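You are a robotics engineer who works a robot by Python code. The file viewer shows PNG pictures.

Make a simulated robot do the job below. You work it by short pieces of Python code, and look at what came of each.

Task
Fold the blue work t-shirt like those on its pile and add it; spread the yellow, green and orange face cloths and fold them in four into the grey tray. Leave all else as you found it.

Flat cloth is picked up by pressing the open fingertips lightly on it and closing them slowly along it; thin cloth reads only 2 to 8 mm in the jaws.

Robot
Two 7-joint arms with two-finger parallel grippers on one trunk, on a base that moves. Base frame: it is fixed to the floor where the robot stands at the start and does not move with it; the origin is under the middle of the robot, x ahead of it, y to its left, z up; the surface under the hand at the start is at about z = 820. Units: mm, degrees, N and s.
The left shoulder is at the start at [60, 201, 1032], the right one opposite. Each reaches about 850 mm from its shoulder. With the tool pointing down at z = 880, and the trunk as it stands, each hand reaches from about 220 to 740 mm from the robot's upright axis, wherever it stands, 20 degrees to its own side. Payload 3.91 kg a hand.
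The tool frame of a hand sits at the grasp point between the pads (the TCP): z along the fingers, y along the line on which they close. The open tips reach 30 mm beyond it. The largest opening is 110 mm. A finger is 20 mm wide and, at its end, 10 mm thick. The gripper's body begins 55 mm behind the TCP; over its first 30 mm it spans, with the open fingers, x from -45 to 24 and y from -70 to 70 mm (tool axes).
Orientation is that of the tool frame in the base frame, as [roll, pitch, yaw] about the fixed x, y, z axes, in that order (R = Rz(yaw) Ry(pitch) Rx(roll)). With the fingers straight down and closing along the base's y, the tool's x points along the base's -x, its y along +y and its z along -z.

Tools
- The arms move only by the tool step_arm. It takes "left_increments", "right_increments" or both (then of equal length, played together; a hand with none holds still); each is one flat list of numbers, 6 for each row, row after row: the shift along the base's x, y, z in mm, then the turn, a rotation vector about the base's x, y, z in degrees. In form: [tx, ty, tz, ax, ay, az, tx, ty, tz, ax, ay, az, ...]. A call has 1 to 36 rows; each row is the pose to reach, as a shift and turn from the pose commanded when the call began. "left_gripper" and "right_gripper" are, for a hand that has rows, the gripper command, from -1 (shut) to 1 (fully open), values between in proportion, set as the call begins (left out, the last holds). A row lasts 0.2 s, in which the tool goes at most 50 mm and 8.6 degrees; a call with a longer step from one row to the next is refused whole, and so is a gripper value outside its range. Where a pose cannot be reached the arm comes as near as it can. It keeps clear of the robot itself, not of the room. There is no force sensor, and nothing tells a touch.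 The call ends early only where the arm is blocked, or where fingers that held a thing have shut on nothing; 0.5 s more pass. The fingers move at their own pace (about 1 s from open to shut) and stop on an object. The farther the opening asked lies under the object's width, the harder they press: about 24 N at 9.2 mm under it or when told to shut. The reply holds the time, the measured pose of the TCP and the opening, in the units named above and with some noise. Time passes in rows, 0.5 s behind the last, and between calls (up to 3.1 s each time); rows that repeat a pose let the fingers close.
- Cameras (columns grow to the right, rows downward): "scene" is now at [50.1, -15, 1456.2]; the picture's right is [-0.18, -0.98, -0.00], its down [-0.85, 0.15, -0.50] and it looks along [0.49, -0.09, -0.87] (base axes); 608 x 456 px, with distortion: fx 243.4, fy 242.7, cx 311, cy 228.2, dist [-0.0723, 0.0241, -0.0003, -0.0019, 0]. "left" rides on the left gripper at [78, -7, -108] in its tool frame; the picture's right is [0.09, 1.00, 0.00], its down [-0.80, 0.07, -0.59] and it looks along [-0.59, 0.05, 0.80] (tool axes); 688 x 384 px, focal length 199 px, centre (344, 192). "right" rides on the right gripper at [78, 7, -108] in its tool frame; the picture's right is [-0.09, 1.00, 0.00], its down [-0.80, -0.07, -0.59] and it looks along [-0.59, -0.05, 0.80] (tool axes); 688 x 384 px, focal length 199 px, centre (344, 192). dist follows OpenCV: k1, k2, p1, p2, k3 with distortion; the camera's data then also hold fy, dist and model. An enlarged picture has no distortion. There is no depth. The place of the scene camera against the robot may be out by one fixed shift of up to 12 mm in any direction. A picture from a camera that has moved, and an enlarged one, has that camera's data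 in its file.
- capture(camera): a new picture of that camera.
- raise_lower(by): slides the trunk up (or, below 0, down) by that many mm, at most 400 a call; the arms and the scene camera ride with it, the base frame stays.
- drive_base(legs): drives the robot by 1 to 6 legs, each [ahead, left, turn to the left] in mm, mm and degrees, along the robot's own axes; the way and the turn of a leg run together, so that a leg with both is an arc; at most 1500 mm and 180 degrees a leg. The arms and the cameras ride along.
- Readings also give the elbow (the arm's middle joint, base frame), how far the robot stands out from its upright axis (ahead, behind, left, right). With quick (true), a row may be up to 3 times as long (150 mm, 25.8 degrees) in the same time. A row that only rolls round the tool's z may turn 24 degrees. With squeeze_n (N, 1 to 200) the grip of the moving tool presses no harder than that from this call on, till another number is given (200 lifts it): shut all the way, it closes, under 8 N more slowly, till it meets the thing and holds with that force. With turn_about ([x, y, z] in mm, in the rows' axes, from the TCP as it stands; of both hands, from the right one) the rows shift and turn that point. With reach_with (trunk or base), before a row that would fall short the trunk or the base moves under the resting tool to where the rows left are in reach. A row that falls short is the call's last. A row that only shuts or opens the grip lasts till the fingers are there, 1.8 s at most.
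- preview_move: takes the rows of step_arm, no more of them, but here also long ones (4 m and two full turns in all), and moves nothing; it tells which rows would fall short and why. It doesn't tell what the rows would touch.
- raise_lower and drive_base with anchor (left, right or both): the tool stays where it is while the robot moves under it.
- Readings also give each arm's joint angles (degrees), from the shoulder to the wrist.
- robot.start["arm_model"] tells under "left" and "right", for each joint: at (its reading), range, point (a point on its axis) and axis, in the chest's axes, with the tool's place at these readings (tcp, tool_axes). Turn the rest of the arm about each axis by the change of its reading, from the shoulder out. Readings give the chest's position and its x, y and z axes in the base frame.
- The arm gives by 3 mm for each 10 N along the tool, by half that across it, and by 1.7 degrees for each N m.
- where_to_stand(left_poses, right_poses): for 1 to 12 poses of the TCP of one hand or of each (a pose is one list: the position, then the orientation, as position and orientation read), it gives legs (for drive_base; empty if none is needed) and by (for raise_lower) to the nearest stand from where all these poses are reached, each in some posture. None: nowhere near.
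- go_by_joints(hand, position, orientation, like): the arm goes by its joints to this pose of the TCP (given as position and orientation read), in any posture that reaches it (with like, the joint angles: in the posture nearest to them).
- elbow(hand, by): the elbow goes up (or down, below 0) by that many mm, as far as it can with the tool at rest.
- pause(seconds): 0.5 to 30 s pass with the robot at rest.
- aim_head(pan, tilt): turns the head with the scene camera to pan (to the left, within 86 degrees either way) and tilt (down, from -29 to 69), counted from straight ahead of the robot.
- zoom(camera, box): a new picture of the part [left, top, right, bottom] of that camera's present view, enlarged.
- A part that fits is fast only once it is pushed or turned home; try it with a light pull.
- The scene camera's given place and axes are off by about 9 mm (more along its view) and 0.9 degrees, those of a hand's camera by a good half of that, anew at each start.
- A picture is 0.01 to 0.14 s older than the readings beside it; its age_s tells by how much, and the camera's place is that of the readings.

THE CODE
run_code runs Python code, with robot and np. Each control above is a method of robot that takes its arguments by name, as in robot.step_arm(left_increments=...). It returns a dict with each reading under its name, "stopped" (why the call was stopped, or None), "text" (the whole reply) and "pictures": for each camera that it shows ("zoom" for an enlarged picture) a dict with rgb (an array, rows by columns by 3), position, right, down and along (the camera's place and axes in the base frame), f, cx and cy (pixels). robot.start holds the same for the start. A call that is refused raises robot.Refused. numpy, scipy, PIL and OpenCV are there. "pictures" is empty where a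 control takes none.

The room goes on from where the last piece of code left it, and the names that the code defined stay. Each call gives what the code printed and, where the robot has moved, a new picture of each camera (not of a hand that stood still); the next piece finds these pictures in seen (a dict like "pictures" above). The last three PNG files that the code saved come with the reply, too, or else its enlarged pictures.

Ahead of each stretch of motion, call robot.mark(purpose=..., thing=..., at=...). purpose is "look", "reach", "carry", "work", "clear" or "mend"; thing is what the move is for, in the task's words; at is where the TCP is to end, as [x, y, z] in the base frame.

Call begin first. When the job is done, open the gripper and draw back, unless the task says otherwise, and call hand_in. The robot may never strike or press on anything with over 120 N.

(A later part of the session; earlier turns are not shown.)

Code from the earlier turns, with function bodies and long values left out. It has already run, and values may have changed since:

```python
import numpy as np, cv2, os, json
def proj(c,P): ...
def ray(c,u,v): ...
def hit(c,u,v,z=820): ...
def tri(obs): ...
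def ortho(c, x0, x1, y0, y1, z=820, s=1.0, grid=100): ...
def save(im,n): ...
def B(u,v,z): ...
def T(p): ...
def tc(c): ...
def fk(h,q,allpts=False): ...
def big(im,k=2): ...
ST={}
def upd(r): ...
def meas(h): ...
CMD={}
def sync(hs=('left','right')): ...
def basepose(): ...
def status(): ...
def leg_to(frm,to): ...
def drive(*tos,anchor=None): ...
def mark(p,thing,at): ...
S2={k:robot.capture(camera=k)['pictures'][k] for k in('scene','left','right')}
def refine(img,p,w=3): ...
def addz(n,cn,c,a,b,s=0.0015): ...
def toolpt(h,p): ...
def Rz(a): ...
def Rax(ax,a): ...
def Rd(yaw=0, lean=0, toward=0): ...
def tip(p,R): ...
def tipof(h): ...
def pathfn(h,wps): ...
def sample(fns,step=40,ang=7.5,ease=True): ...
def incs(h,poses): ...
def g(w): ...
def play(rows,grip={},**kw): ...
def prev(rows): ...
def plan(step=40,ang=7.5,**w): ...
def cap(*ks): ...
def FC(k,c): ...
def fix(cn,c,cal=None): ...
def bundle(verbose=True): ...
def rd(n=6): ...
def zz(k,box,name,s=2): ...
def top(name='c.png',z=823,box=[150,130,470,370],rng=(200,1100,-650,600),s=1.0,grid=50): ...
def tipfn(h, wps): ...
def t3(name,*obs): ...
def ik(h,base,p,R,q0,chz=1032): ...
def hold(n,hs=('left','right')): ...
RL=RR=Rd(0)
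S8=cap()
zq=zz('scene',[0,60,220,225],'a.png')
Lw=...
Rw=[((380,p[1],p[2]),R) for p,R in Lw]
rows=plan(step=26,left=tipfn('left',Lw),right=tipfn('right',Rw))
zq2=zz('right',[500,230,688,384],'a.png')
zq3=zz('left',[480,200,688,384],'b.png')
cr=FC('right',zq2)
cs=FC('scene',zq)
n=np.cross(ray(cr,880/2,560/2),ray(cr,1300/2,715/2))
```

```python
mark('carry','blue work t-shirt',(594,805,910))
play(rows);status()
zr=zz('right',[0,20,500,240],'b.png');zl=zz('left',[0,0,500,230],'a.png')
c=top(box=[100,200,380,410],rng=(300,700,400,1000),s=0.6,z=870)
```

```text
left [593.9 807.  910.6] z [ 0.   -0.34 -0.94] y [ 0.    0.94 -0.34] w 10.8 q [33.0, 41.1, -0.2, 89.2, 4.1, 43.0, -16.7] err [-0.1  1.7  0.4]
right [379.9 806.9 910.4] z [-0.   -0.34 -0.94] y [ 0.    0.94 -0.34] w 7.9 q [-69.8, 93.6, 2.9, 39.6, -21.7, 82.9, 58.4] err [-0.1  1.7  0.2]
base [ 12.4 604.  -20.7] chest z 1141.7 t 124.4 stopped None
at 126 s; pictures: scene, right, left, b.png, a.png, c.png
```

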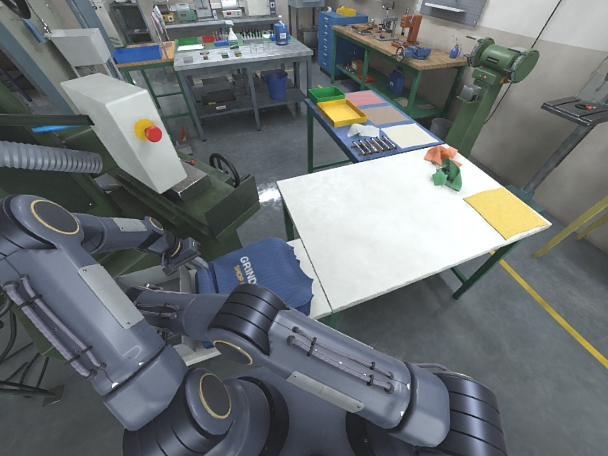

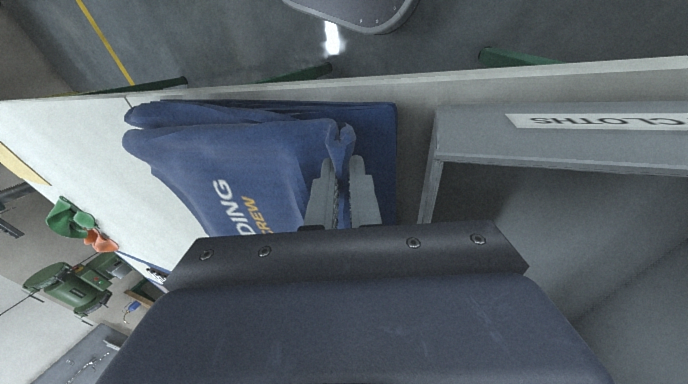

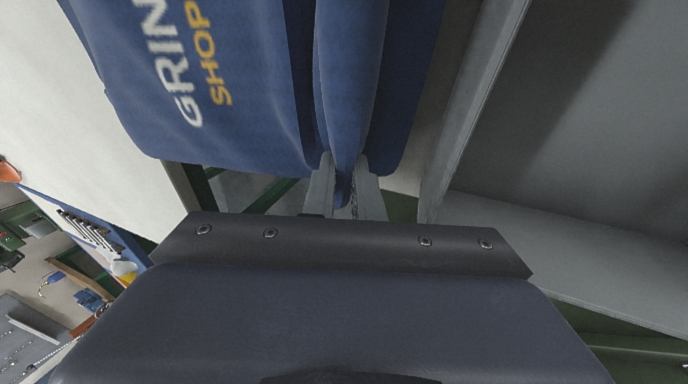

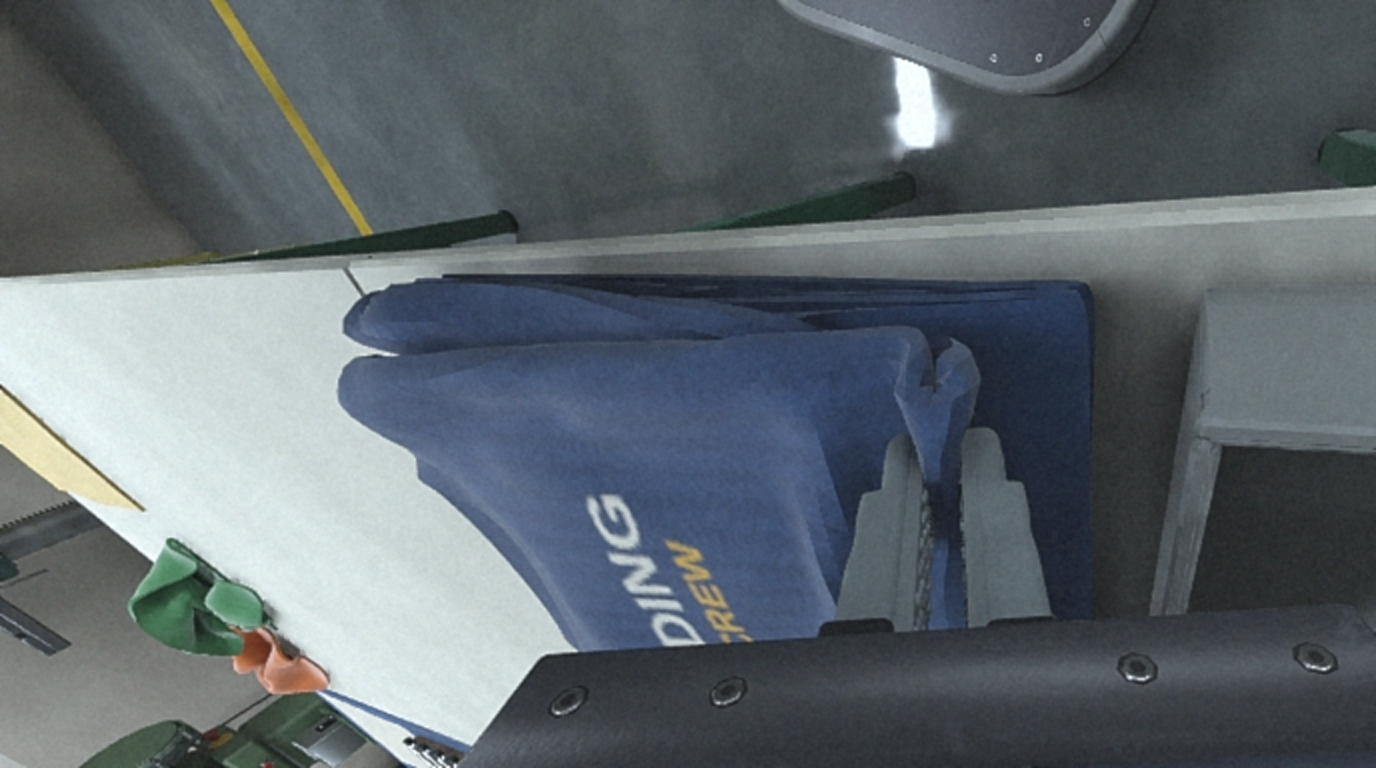

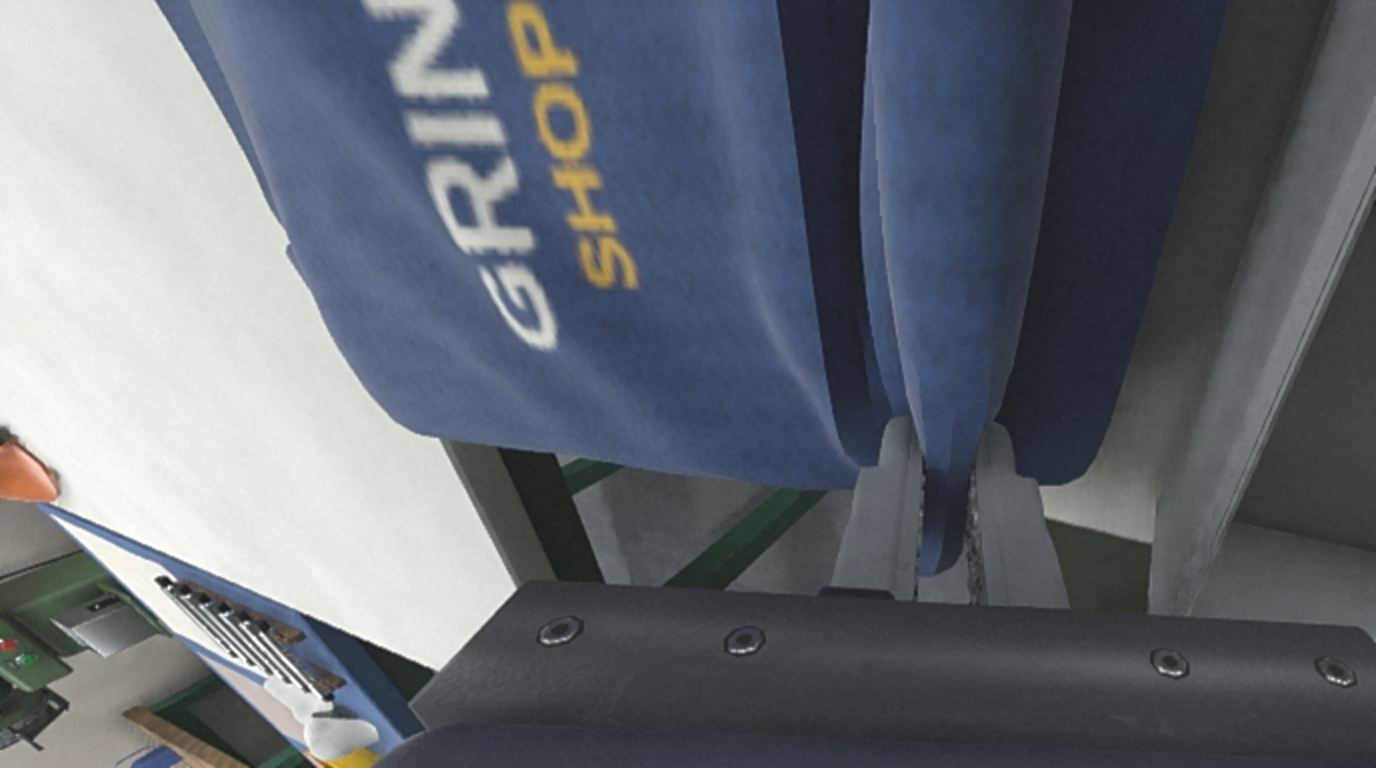

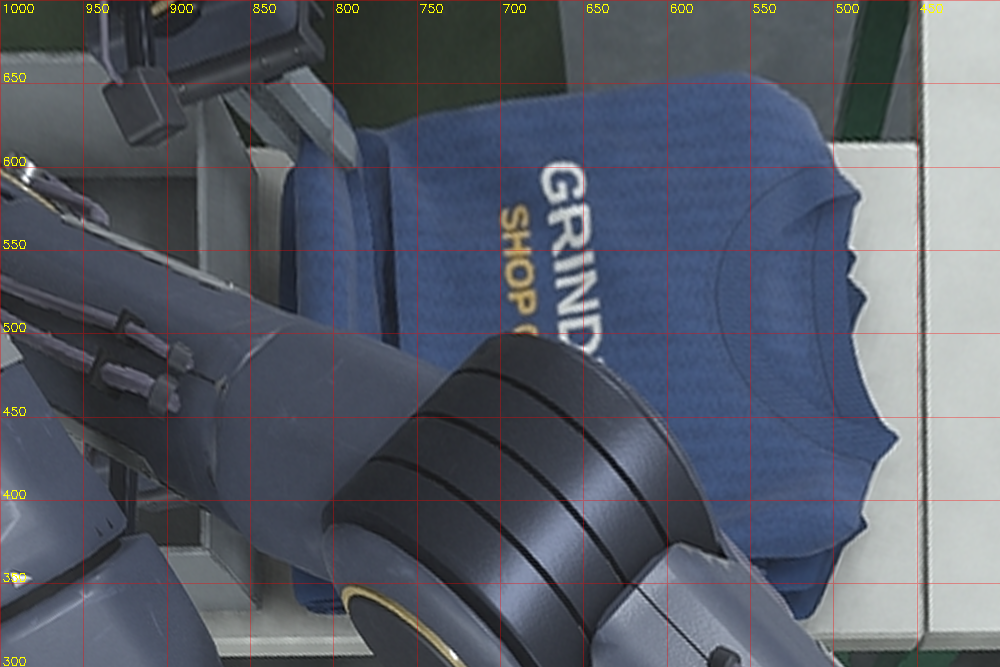

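```python
zs=zz('scene',[230,225,330,325],'a.png');zr=zz('right',[110,90,260,230],'b.png');zl=zz('left',[40,0,240,180],'c.png')
```

```text
at 130 s; pictures: a.png, b.png, c.png
```

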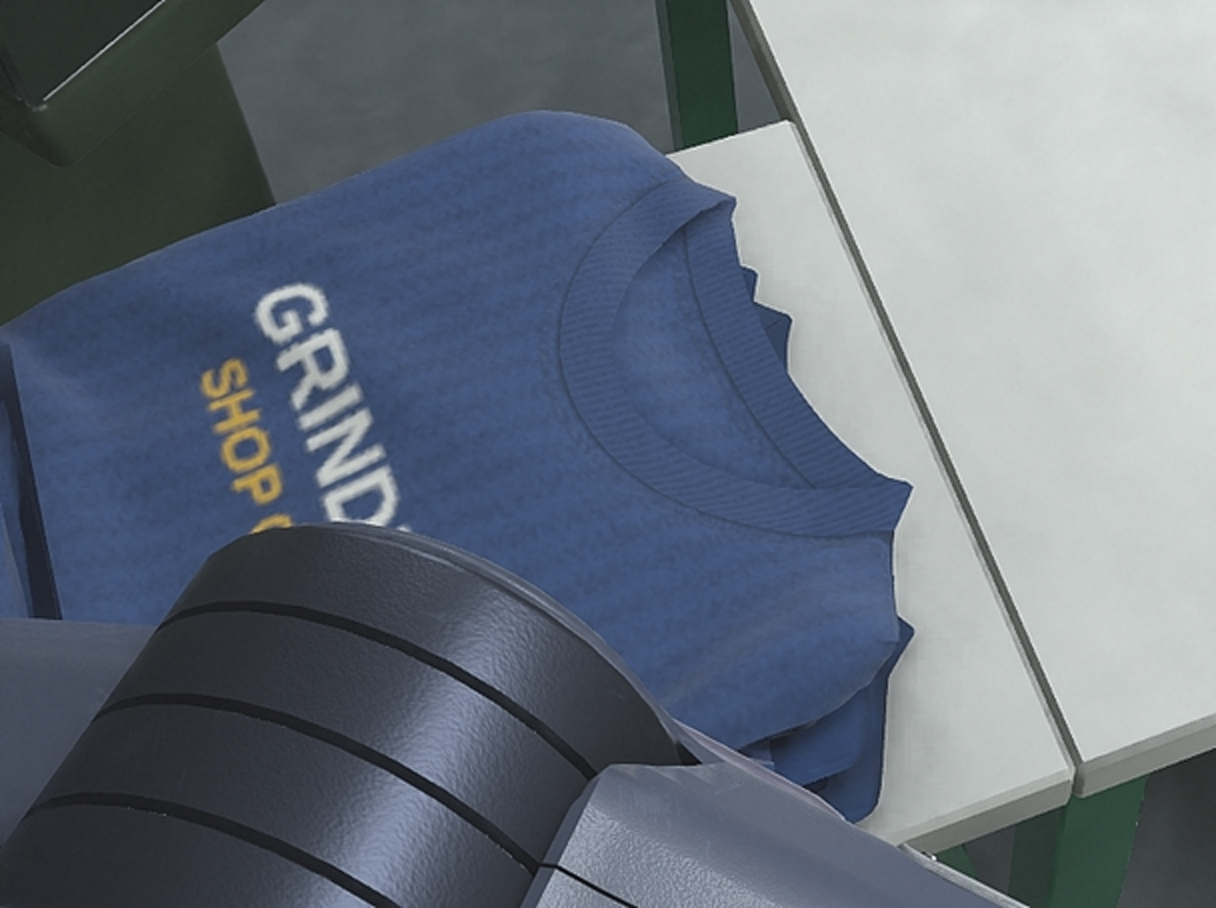

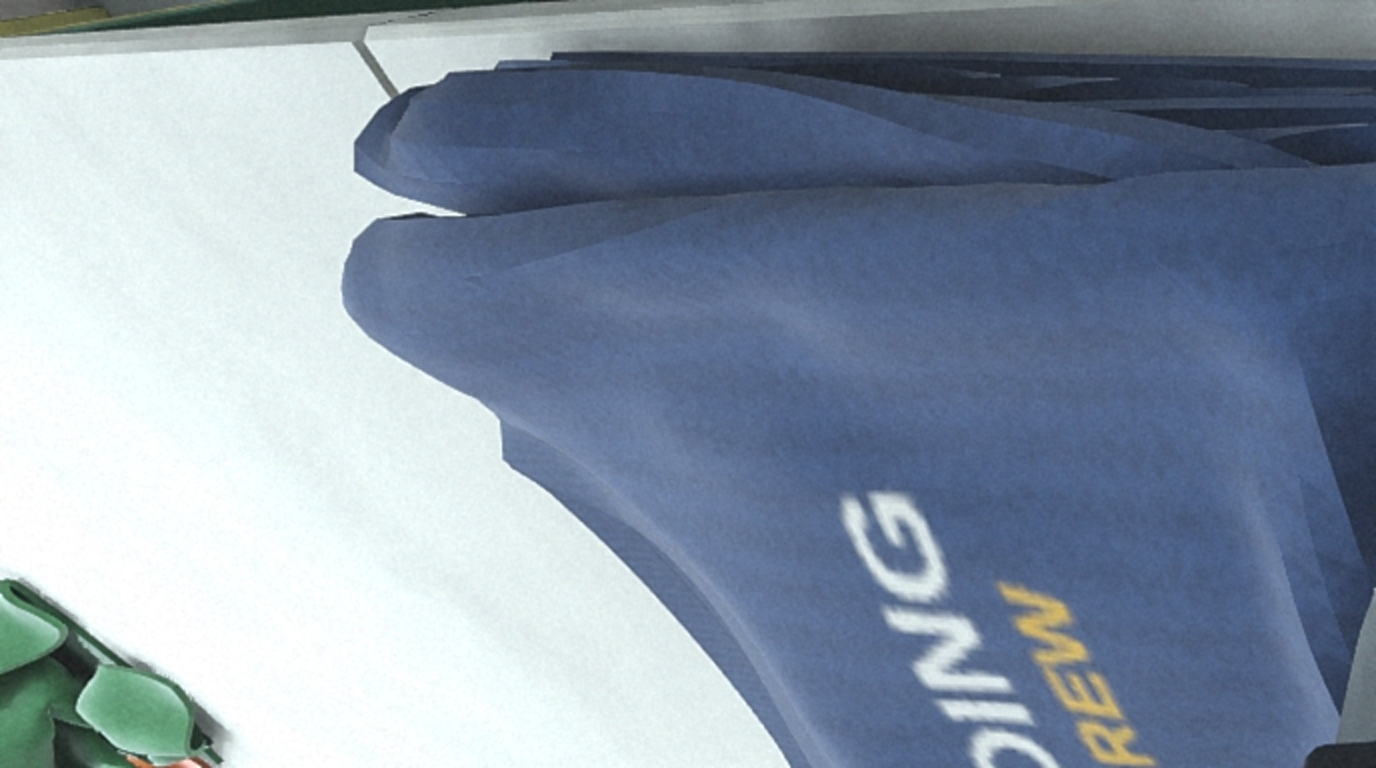

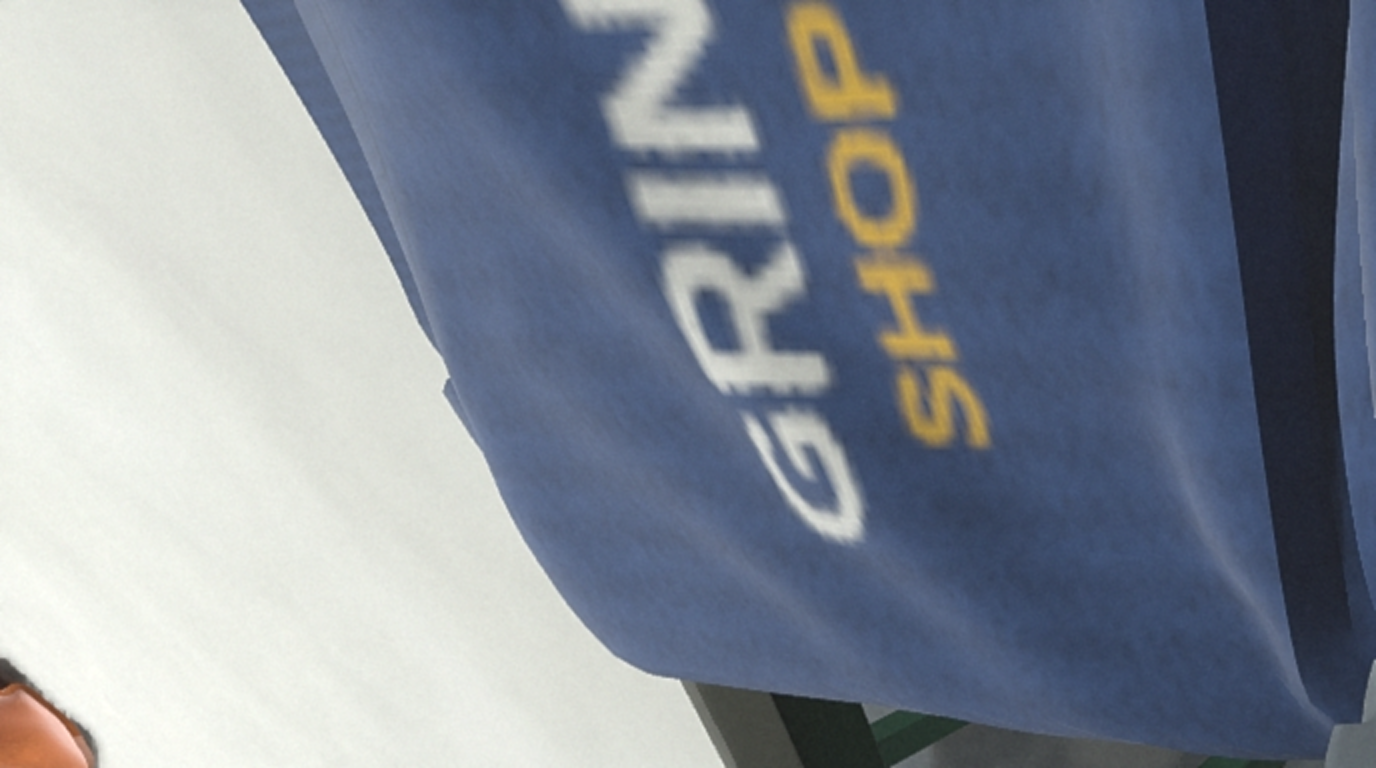

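```python
t3('near neck',('scene',zs,911,486),('right',zr,504,462))
t3('near shoulder',('scene',zs,895,640),('right',zr,345,285))
t3('hem corner',('scene',zs,771,740),('right',zr,356,155))
t3('far neck',('scene',zs,735,199),('left',zl,446,390))
t3('G',('scene',zs,290,287),('left',zl,822,535))
t3('S',('scene',zs,226,362),('left',zl,950,447))
t3('D',('scene',zs,360,490),('right',zr,950,765))
```

```text
near neck [440. 459. 861.] [1.4 1.4]
near shoulder [379. 488. 875.] [1.6 1.6]
hem corner [352. 540. 881.] [6.9 6.9]
far neck [586. 483. 861.] [2.7 2.7]
G [586. 659. 891.] [0.4 0.4]
S [567. 688. 881.] [1. 1.]
D [480. 647. 900.] [6.1 6.1]
at 130 s; pictures: none, as the robot has not moved
```

```python
mark('carry','blue work t-shirt',(590,818,903))
rows=plan(step=10,left=tipfn('left',[((590,808,876),Rd(0,20,90))]),right=tipfn('right',[((376,817,876),Rd(0,20,90))]));prev(rows)
play(rows);status()
zr=zz('right',[100,60,500,240],'b.png');zl=zz('left',[60,0,500,230],'a.png')
c=top(box=[100,200,380,410],rng=(300,700,400,1000),s=0.6,z=870)
```

```text
4 rows; every row is in reach
left [589.6 820.2 904.8] z [ 0.   -0.34 -0.94] y [ 0.    0.94 -0.34] w 11.0 q [35.1, 41.3, 0.1, 89.4, 4.4, 42.7, -18.8] err [-0.4  1.9  0.6]
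right [375.7 829.4 904.7] z [-0.   -0.34 -0.94] y [ 0.    0.94 -0.34] w 8.0 q [-71.5, 98.6, 3.3, 30.3, -21.1, 87.3, 58.2] err [-0.3  2.1  0.5]
base [ 12.4 604.  -20.7] chest z 1141.7 t 131.3 stopped None
at 132 s; pictures: scene, right, left, b.png, a.png, c.png
```

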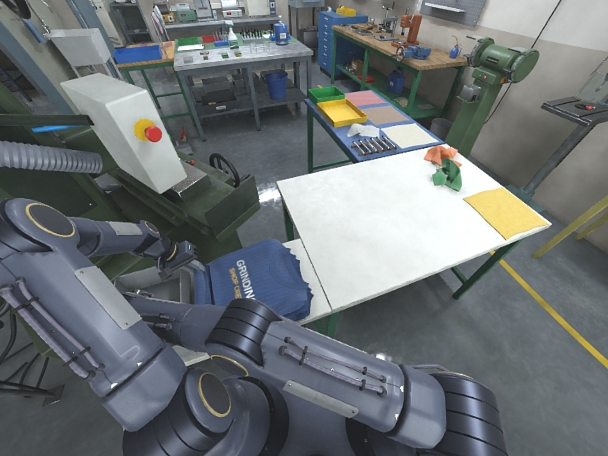

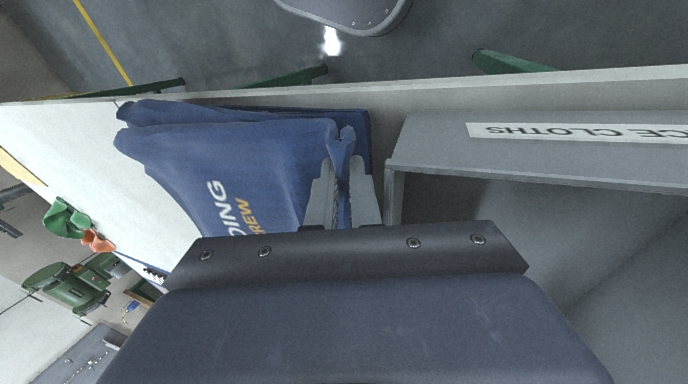

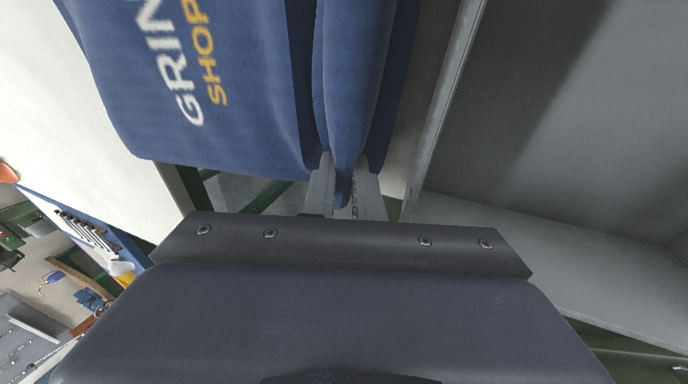

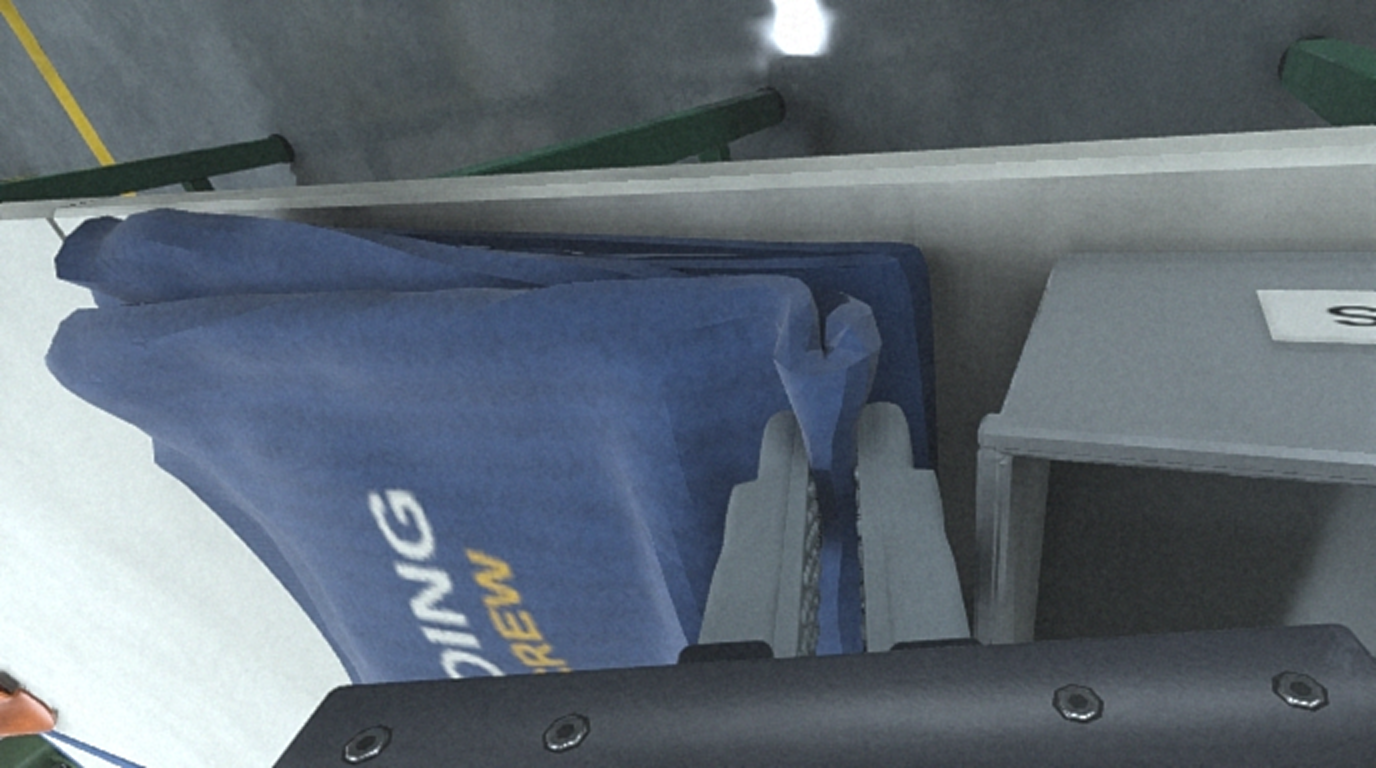

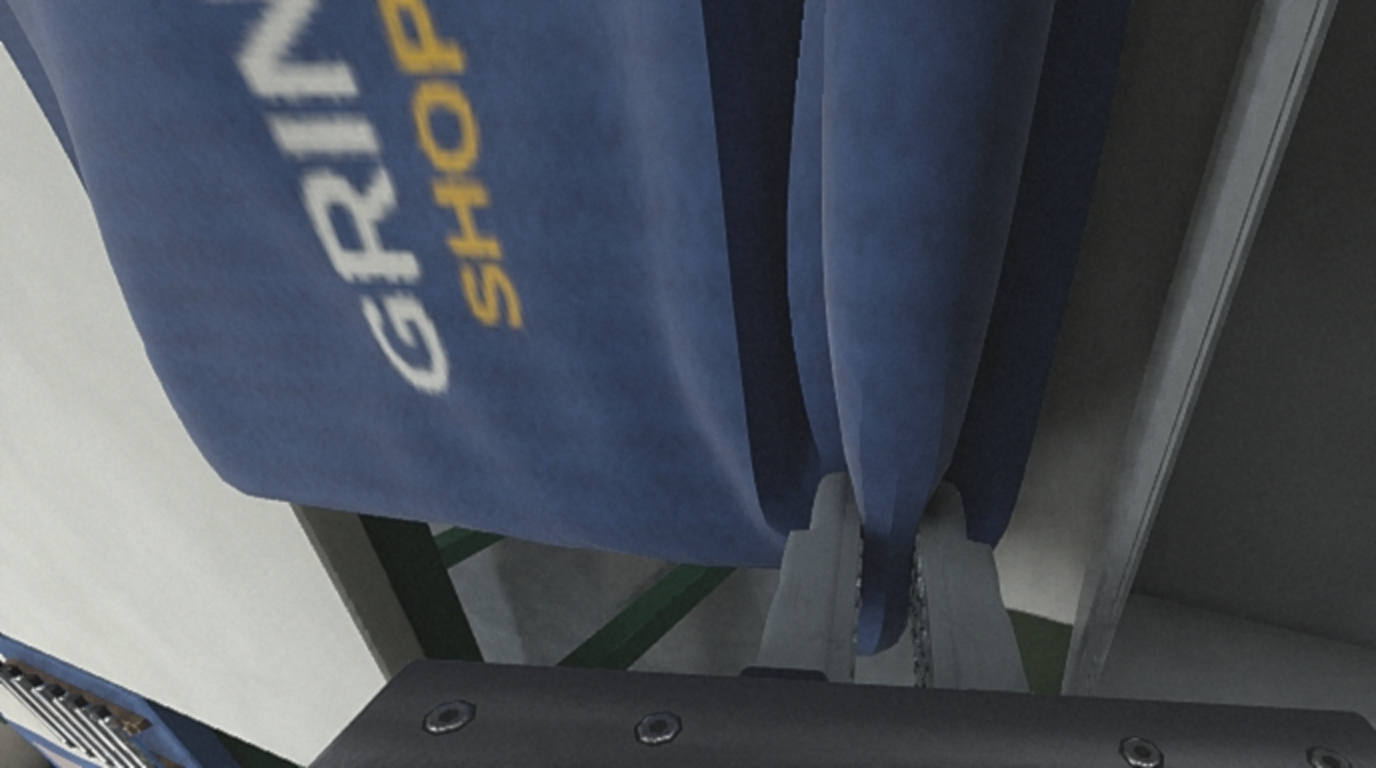

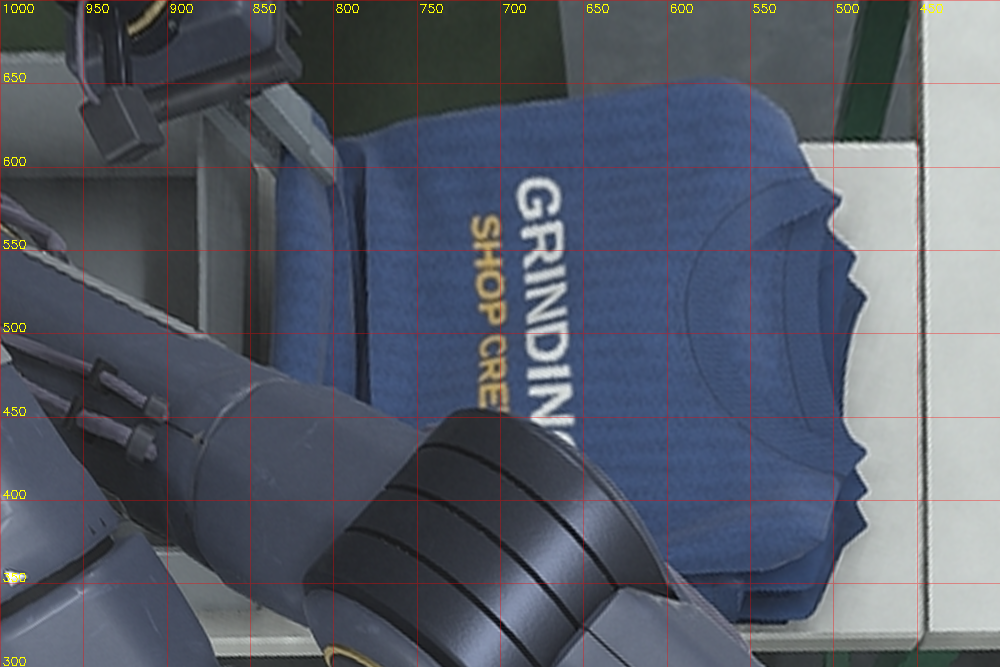

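```python
mark('clear','blue work t-shirt',(590,760,1000))
Lw=[((590,812,895),Rd(0,14,90)),((590,812,935),Rd(0,4,90)),((585,790,975),Rd(0))]
Rw=[((376,820,895),Rd(0,14,90)),((376,815,935),Rd(0,4,90)),((370,700,985),Rd(0))]
rows=plan(step=35,left=tipfn('left',Lw),right=tipfn('right',Rw))
rows={h:[CMD[h]]*3+rows[h] for h in rows};prev(rows)
play(rows,grip={'left':25,'right':22},squeeze_n=200);status()
zr=zz('right',[160,20,560,240],'b.png');zl=zz('left',[100,0,540,230],'a.png')
c=top(box=[100,200,380,410],rng=(300,700,400,1000),s=0.6,z=870)
```

```text
10 rows; every row is in reach
left [ 584.   791.6 1005. ] z [ 0. -0. -1.] y [-0.  1. -0.] w 25.0 q [7.5, 30.3, -15.5, 93.4, -14.1, 50.6, 8.7] err [-1.   1.6  0. ]
right [ 369.4  701.8 1015.3] z [-0. -0. -1.] y [ 0.  1. -0.] w 22.0 q [-55.2, 58.5, 8.0, 83.8, -19.9, 57.5, 53.3] err [-0.6  1.8  0.3]
base [ 12.4 604.  -20.7] chest z 1141.8 t 135.2 stopped None
at 135 s; pictures: scene, right, left, b.png, a.png, c.png
```

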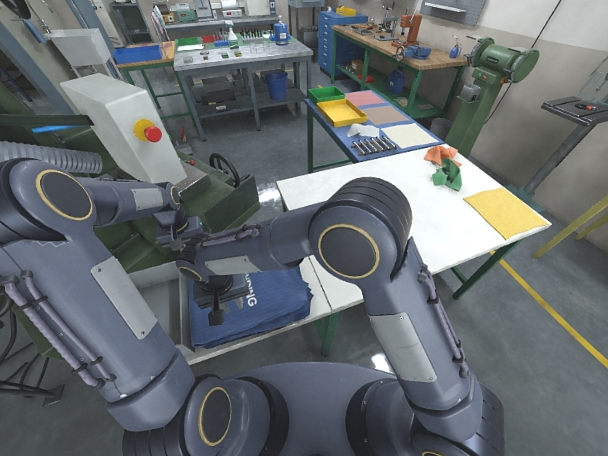

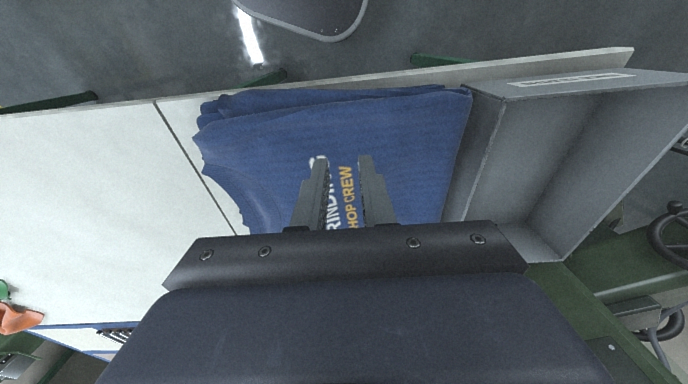

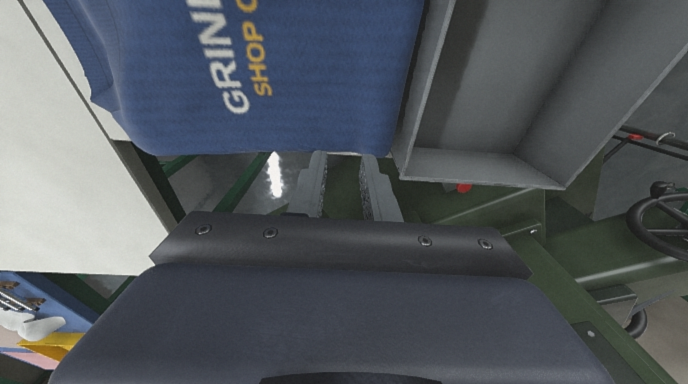

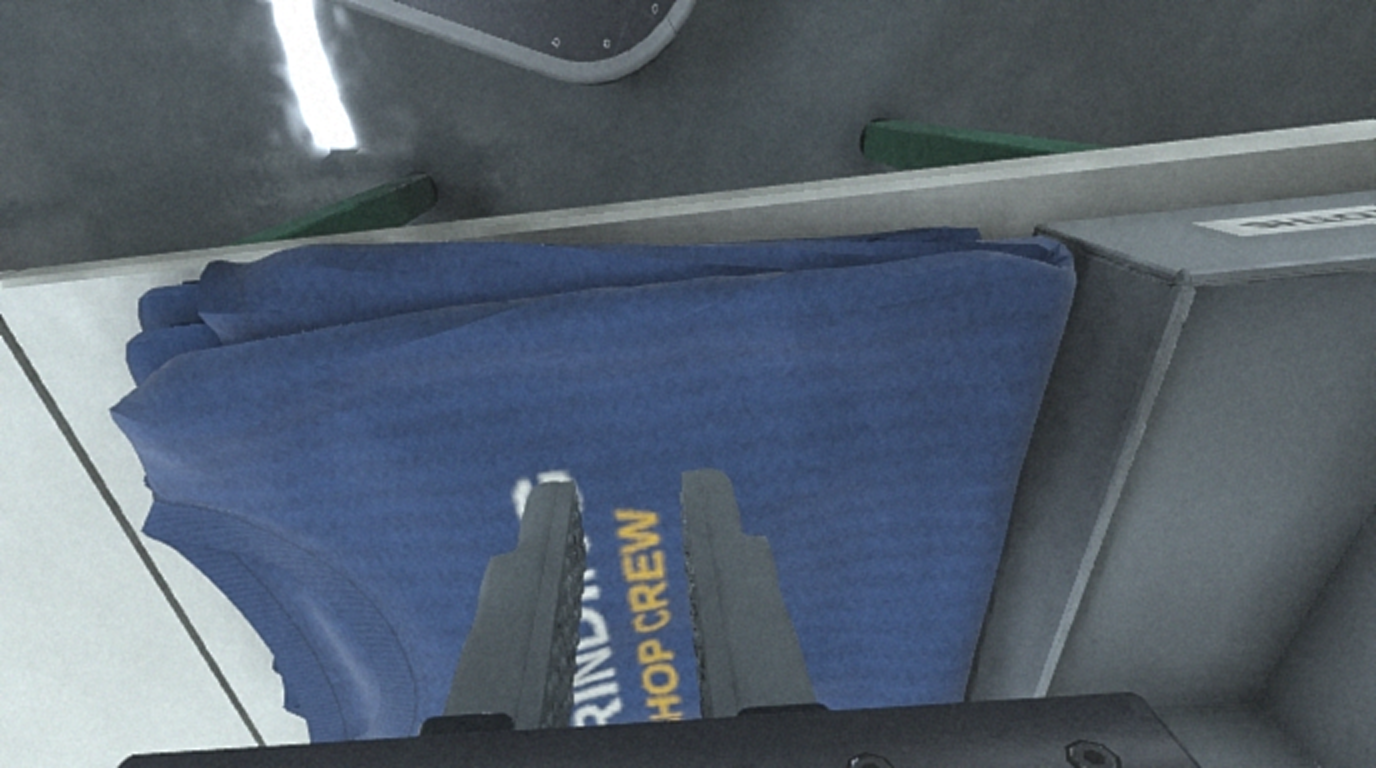

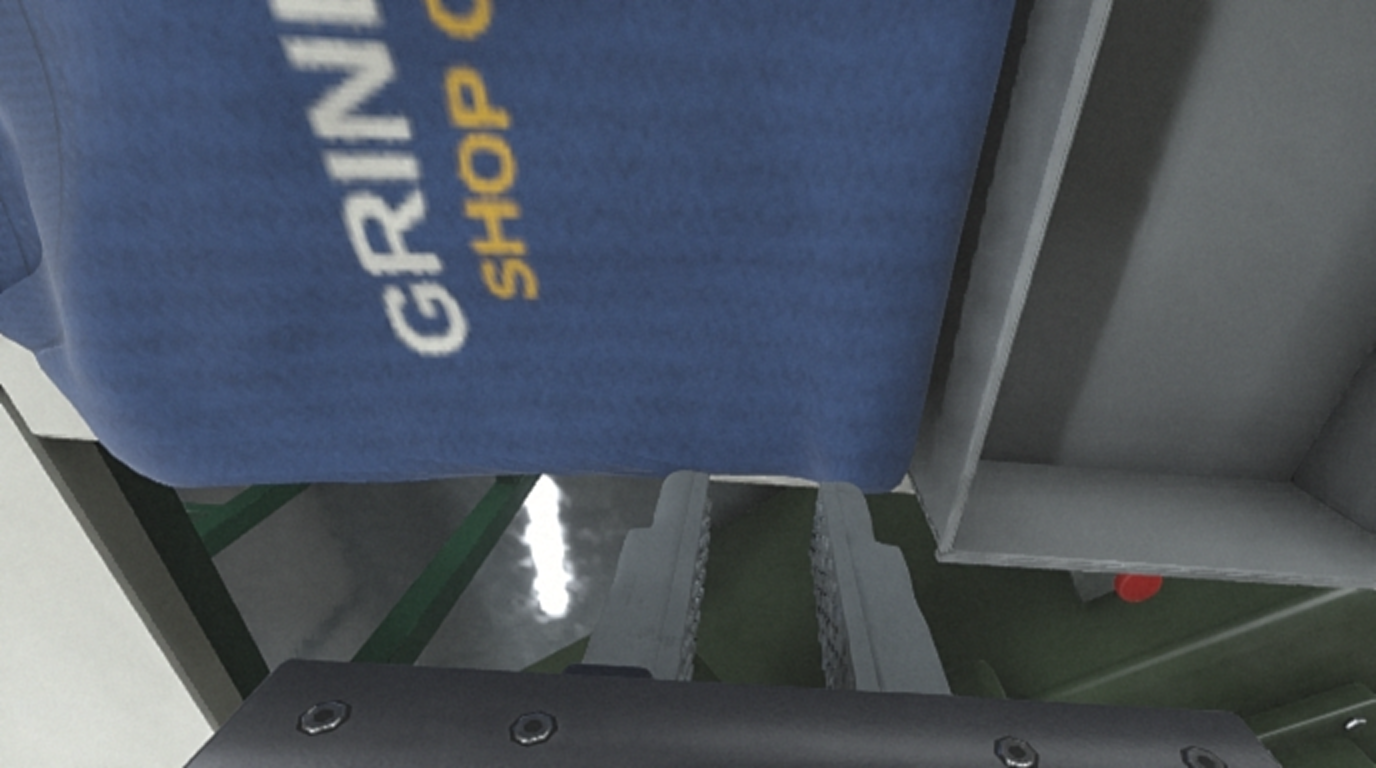

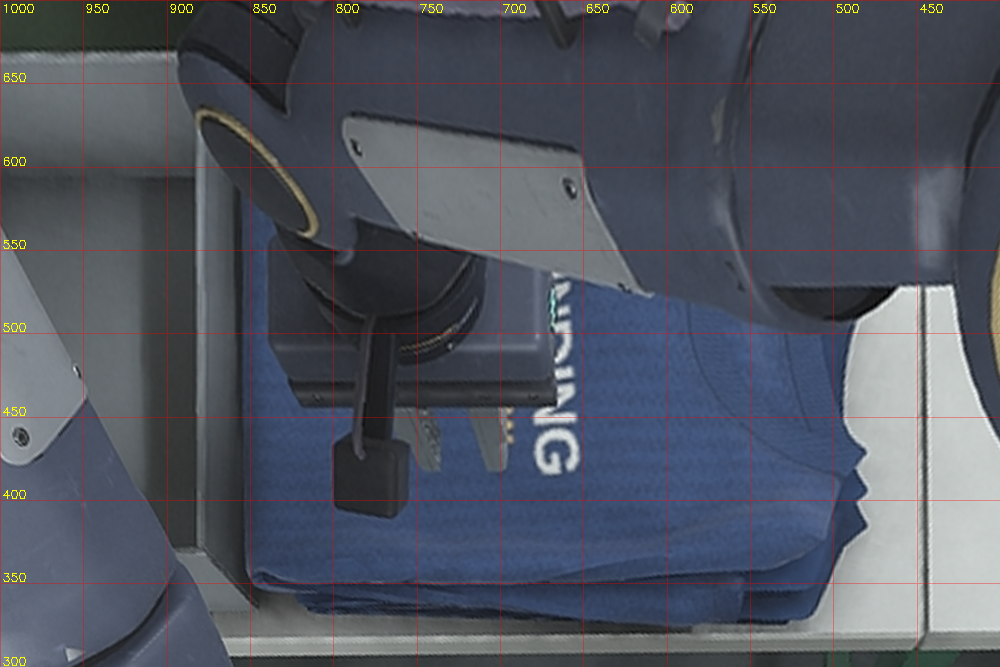

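```python
S9=cap()
zs=zz('scene',[180,260,330,370],'a.png')
t3('tray FR top',('left',zl,945,553),('right',S9['right'],2*443,2*252)) if 0 else None
def stereo(ca,cb,rng,zs_,s=1.5,win=15):
    best=None
    ims=[]
    for z in zs_:
        a=ortho(ca,*rng,z=z,s=s,grid=0).astype(np.float32).sum(2);b=ortho(cb,*rng,z=z,s=s,grid=0).astype(np.float32).sum(2)
        f=lambda x:cv2.blur(x,(win,win))
        a=a-cv2.GaussianBlur(a,(0,0),6);b=b-cv2.GaussianBlur(b,(0,0),6)
        ims.append(f(a*b)/np.sqrt(f(a*a)*f(b*b)+1e-3))
    C=np.array(ims);return np.array(zs_)[C.argmax(0)],C.max(0)
zr2=zz('right',[180,70,380,240],'b.png');zl2=zz('left',[40,0,300,170],'c.png')
for n,(a,b) in dict(FRtop=(945,553),FLtop=(1440,590)).items(): print(n,hit(FC('left',zl),a/2,b/2,909).round(0))
cl=FC('left',S9['left']);cr=FC('right',S9['right'])
t3('tray FL top',('left',S9['left'],2*565,2*188),('right',S9['right'],2*561,2*260))
t3('tray FL floor',('left',S9['left'],2*514,2*153),('right',zr,1272,690))
print('NR top',hit(FC('right',zr),1185/2,280/2,909).round(0),'NR bottom',hit(FC('right',zr),1037/2,228/2,821).round(0))
```

```text
FRtop [629. 865. 909.]
FLtop [ 631. 1064.  909.]
tray FL top [ 626. 1060.  914.] [1.5 1.5]
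tray FL floor [ 627. 1075.  812.] [2.5 2.5]
NR top [350. 861. 909.] NR bottom [350. 861. 821.]
at 135 s; pictures: a.png, b.png, c.png
```

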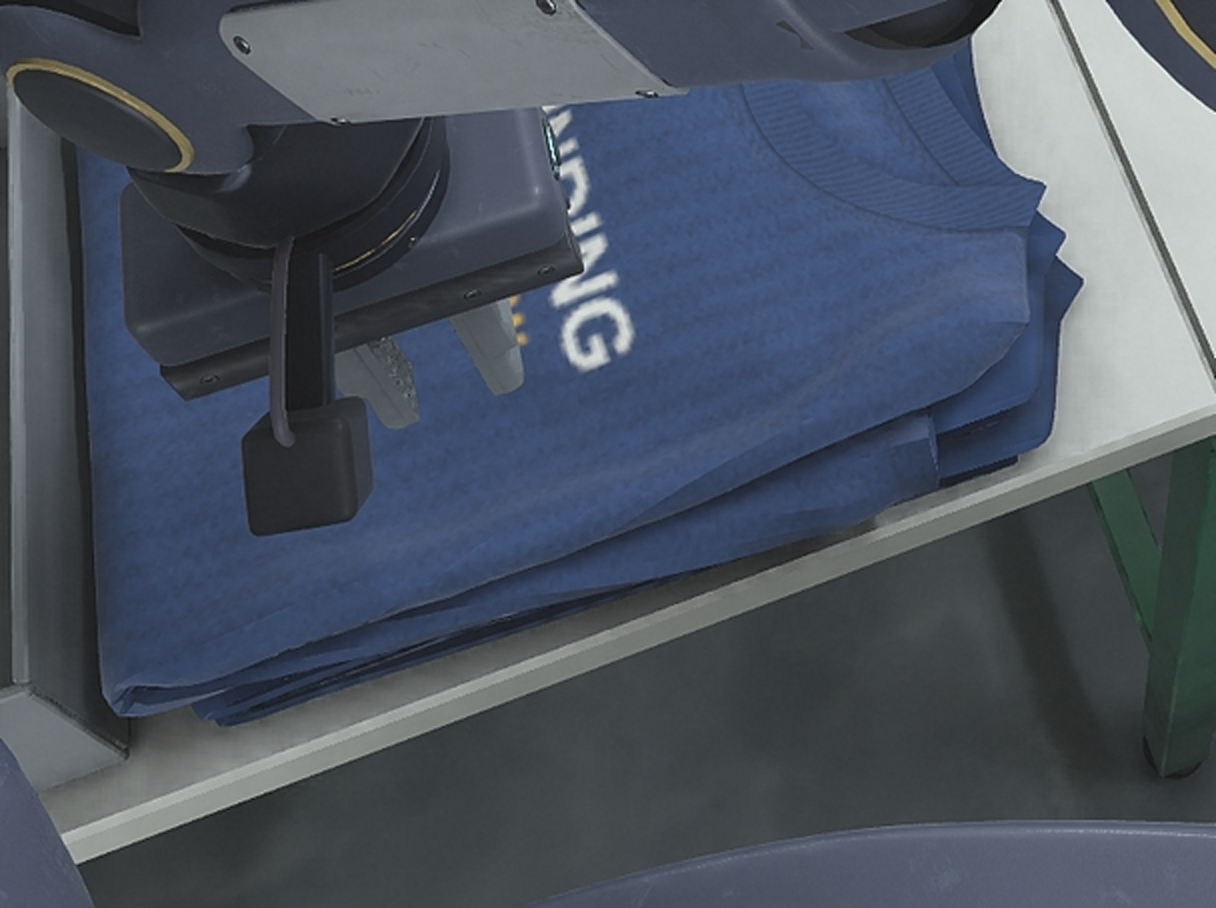

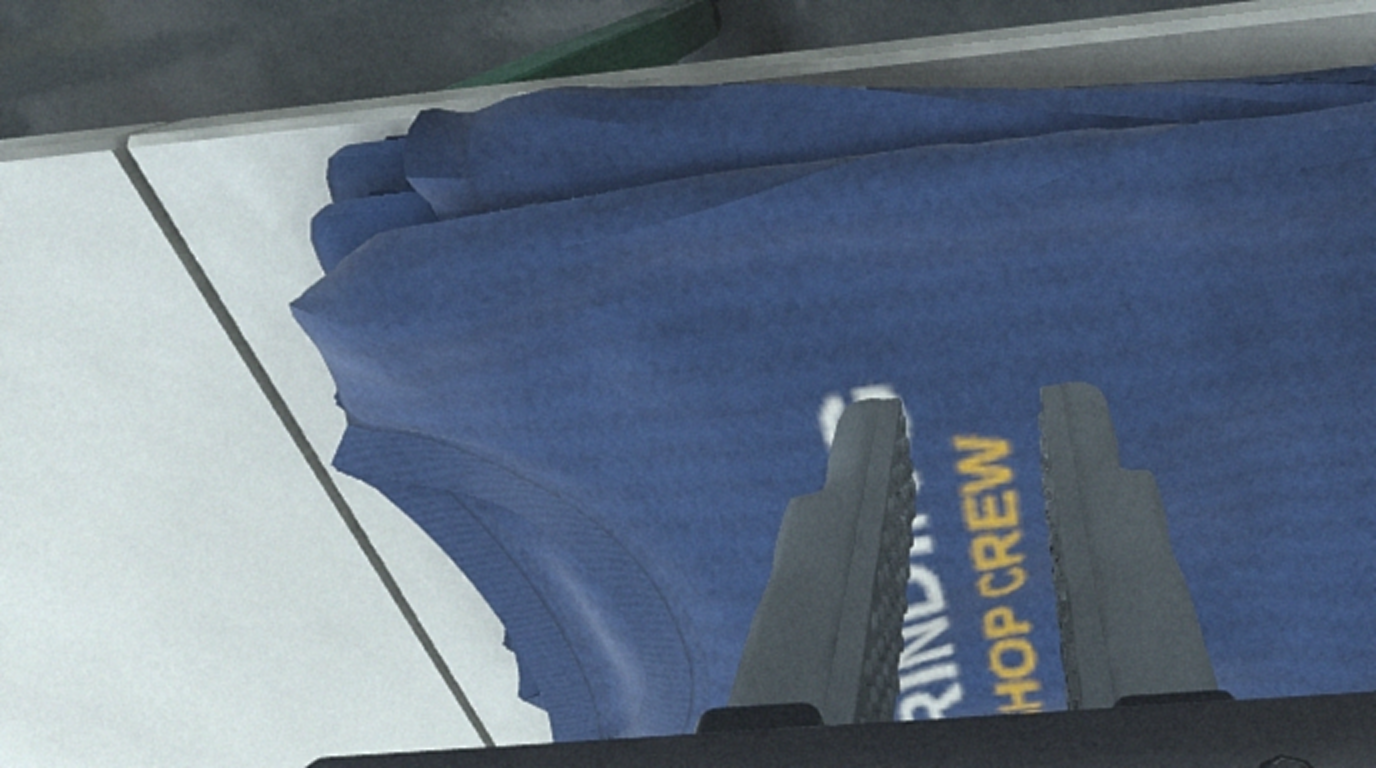

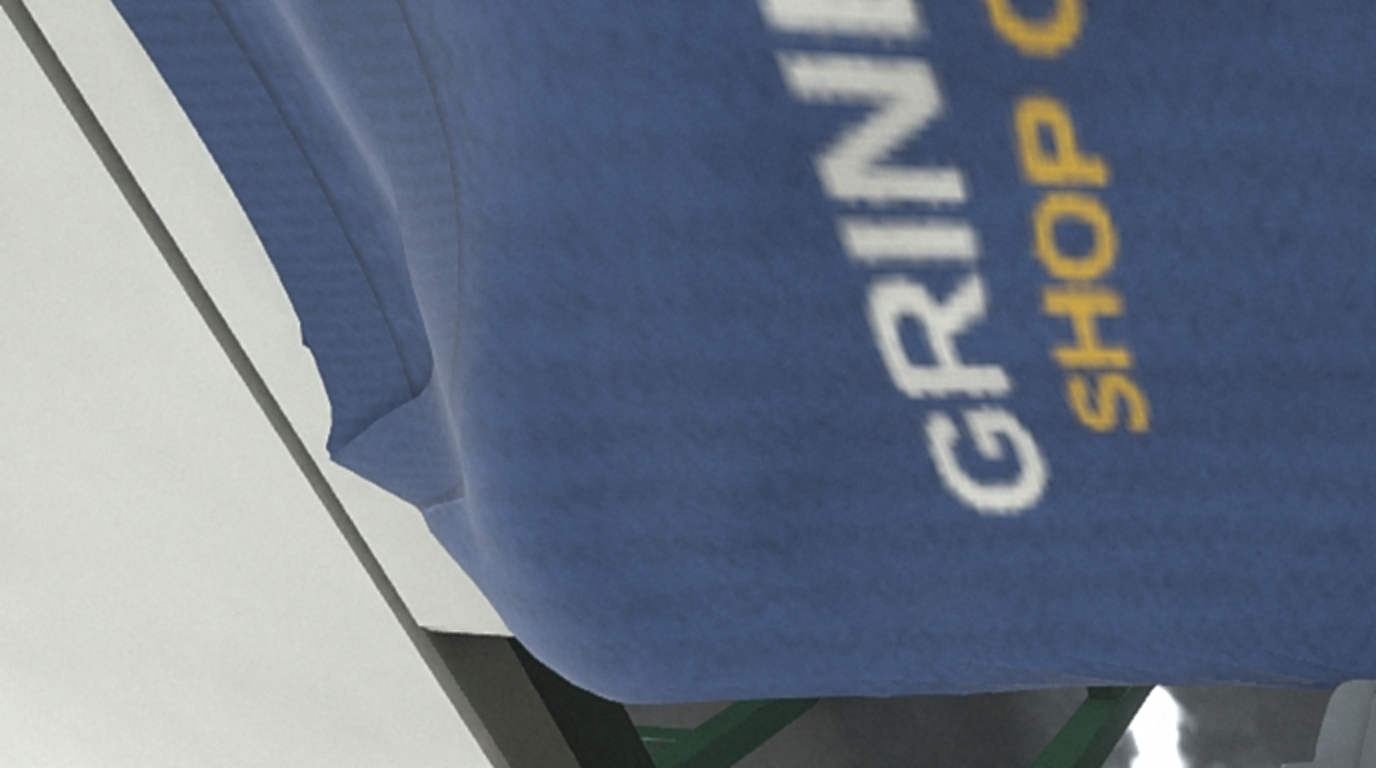

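```python
zl3=robot.zoom(camera='left',box=[40,0,420,200])['pictures']['zoom'];zr3=robot.zoom(camera='right',box=[180,70,480,240])['pictures']['zoom']
rng=(330,650,460,870);zz_=list(range(845,925,2))
H1,C1=stereo(FC('left',zl3),FC('right',zr3),rng,zz_,s=1.0,win=31)
H2,C2=stereo(FC('scene',zs),FC('right',zr3),rng,zz_,s=1.0,win=31)
np.set_printoptions(linewidth=200)
print('v  ',list(range(850,470,-30)))
for u in range(620,340,-30):
    row=[]
    for v in range(850,470,-30):
        i,j=650-u,870-v
        c,h=max((C1[i,j],H1[i,j]),(C2[i,j],H2[i,j]))
        row.append('%3d'%h if c>0.6 else '  .')
    print(u,' '.join(row))
t3('near sh',('scene',zs,1029,320),('right',zr2,290,305));t3('near neck',('scene',zs,1046,182),('right',zr2,333,468));t3('far neck',('left',zl2,329,456),('right',zr2,548,705))
```

```text
v   [850, 820, 790, 760, 730, 700, 670, 640, 610, 580, 550, 520, 490]
620   .   .   .   .   . 877 863 865 857   .   .   .   .
590   .   .   .   .   .   . 899 891 889 881   .   .   .
560   .   .   .   .   .   .   .   . 919 903 907   .   .
530 865   .   .   .   . 881 881   .   .   . 863 855   .
500 865   .   .   .   .   .   .   .   .   .   .   .   .
470 863   .   .   .   .   .   .   .   .   .   .   .   .
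440 861   .   .   .   .   .   .   .   .   .   .   .   .
410 865   .   .   .   .   .   . 889   .   .   .   .   .
380 869   .   .   .   .   . 903   .   .   .   .   .   .
350   .   . 899 895 893 893 893 893 897   .   .   .   .
near sh [372. 506. 874.] [1.5 1.5]
near neck [433. 477. 859.] [1.5 1.5]
far neck [588. 474. 830.] [9.4 9.4]
at 135 s; pictures: 235_zoom.png, 236_zoom.png
```

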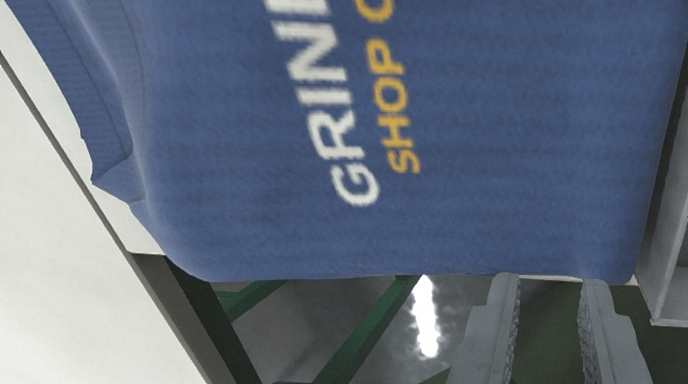

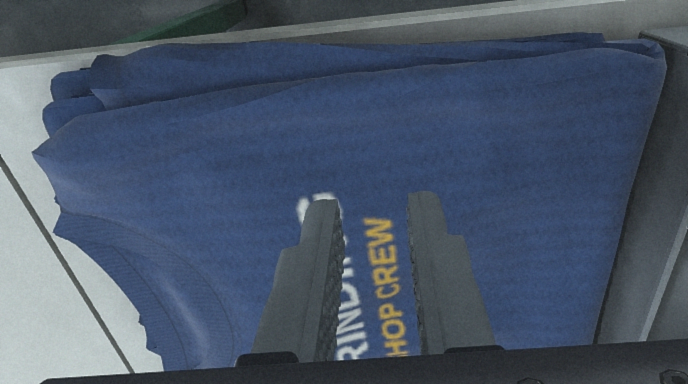

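```python
def rel(a,l,z):
    u,v,hd=basepose();return np.array([u,v,0])+Rz(hd)@np.array([a,l,z])
mark('reach','green face cloth',(500,-560,1000))
hd=basepose()[2]
rows=plan(step=48,left=[tip(rel(440,300,975),Rd(hd))],right=[tip(rel(430,-100,985),Rd(hd+8)),tip(rel(410,-330,975),Rd(hd))]);prev(rows)
play(rows,grip={'left':50,'right':50})
r=drive((20,0,-4),(80,-230,0));status()
zs=zz('scene',[330,150,470,255],'a.png')
c=top(box=[150,130,550,430],rng=(300,1080,-680,100),s=0.8,z=825)
```

```text
14 rows; every row is in reach
left [ 522.5   89.8 1005.5] z [-0.  0. -1.] y [-0.  1.  0.] w 50.0 q [1.1, 26.3, -11.5, 105.3, -20.2, 46.6, 2.5] err [0. 0. 0.]
right [ 494.4 -540.5 1005.1] z [ 0. -0. -1.] y [-0.01  1.   -0.  ] w 50.0 q [7.4, 22.0, -10.4, 109.2, -22.0, 45.2, -2.0] err [0. 0. 0.]
base [  80.8 -210.5    0. ] chest z 1141.8 t 144.2 stopped None
at 144 s; pictures: scene, right, left, a.png, c.png
```

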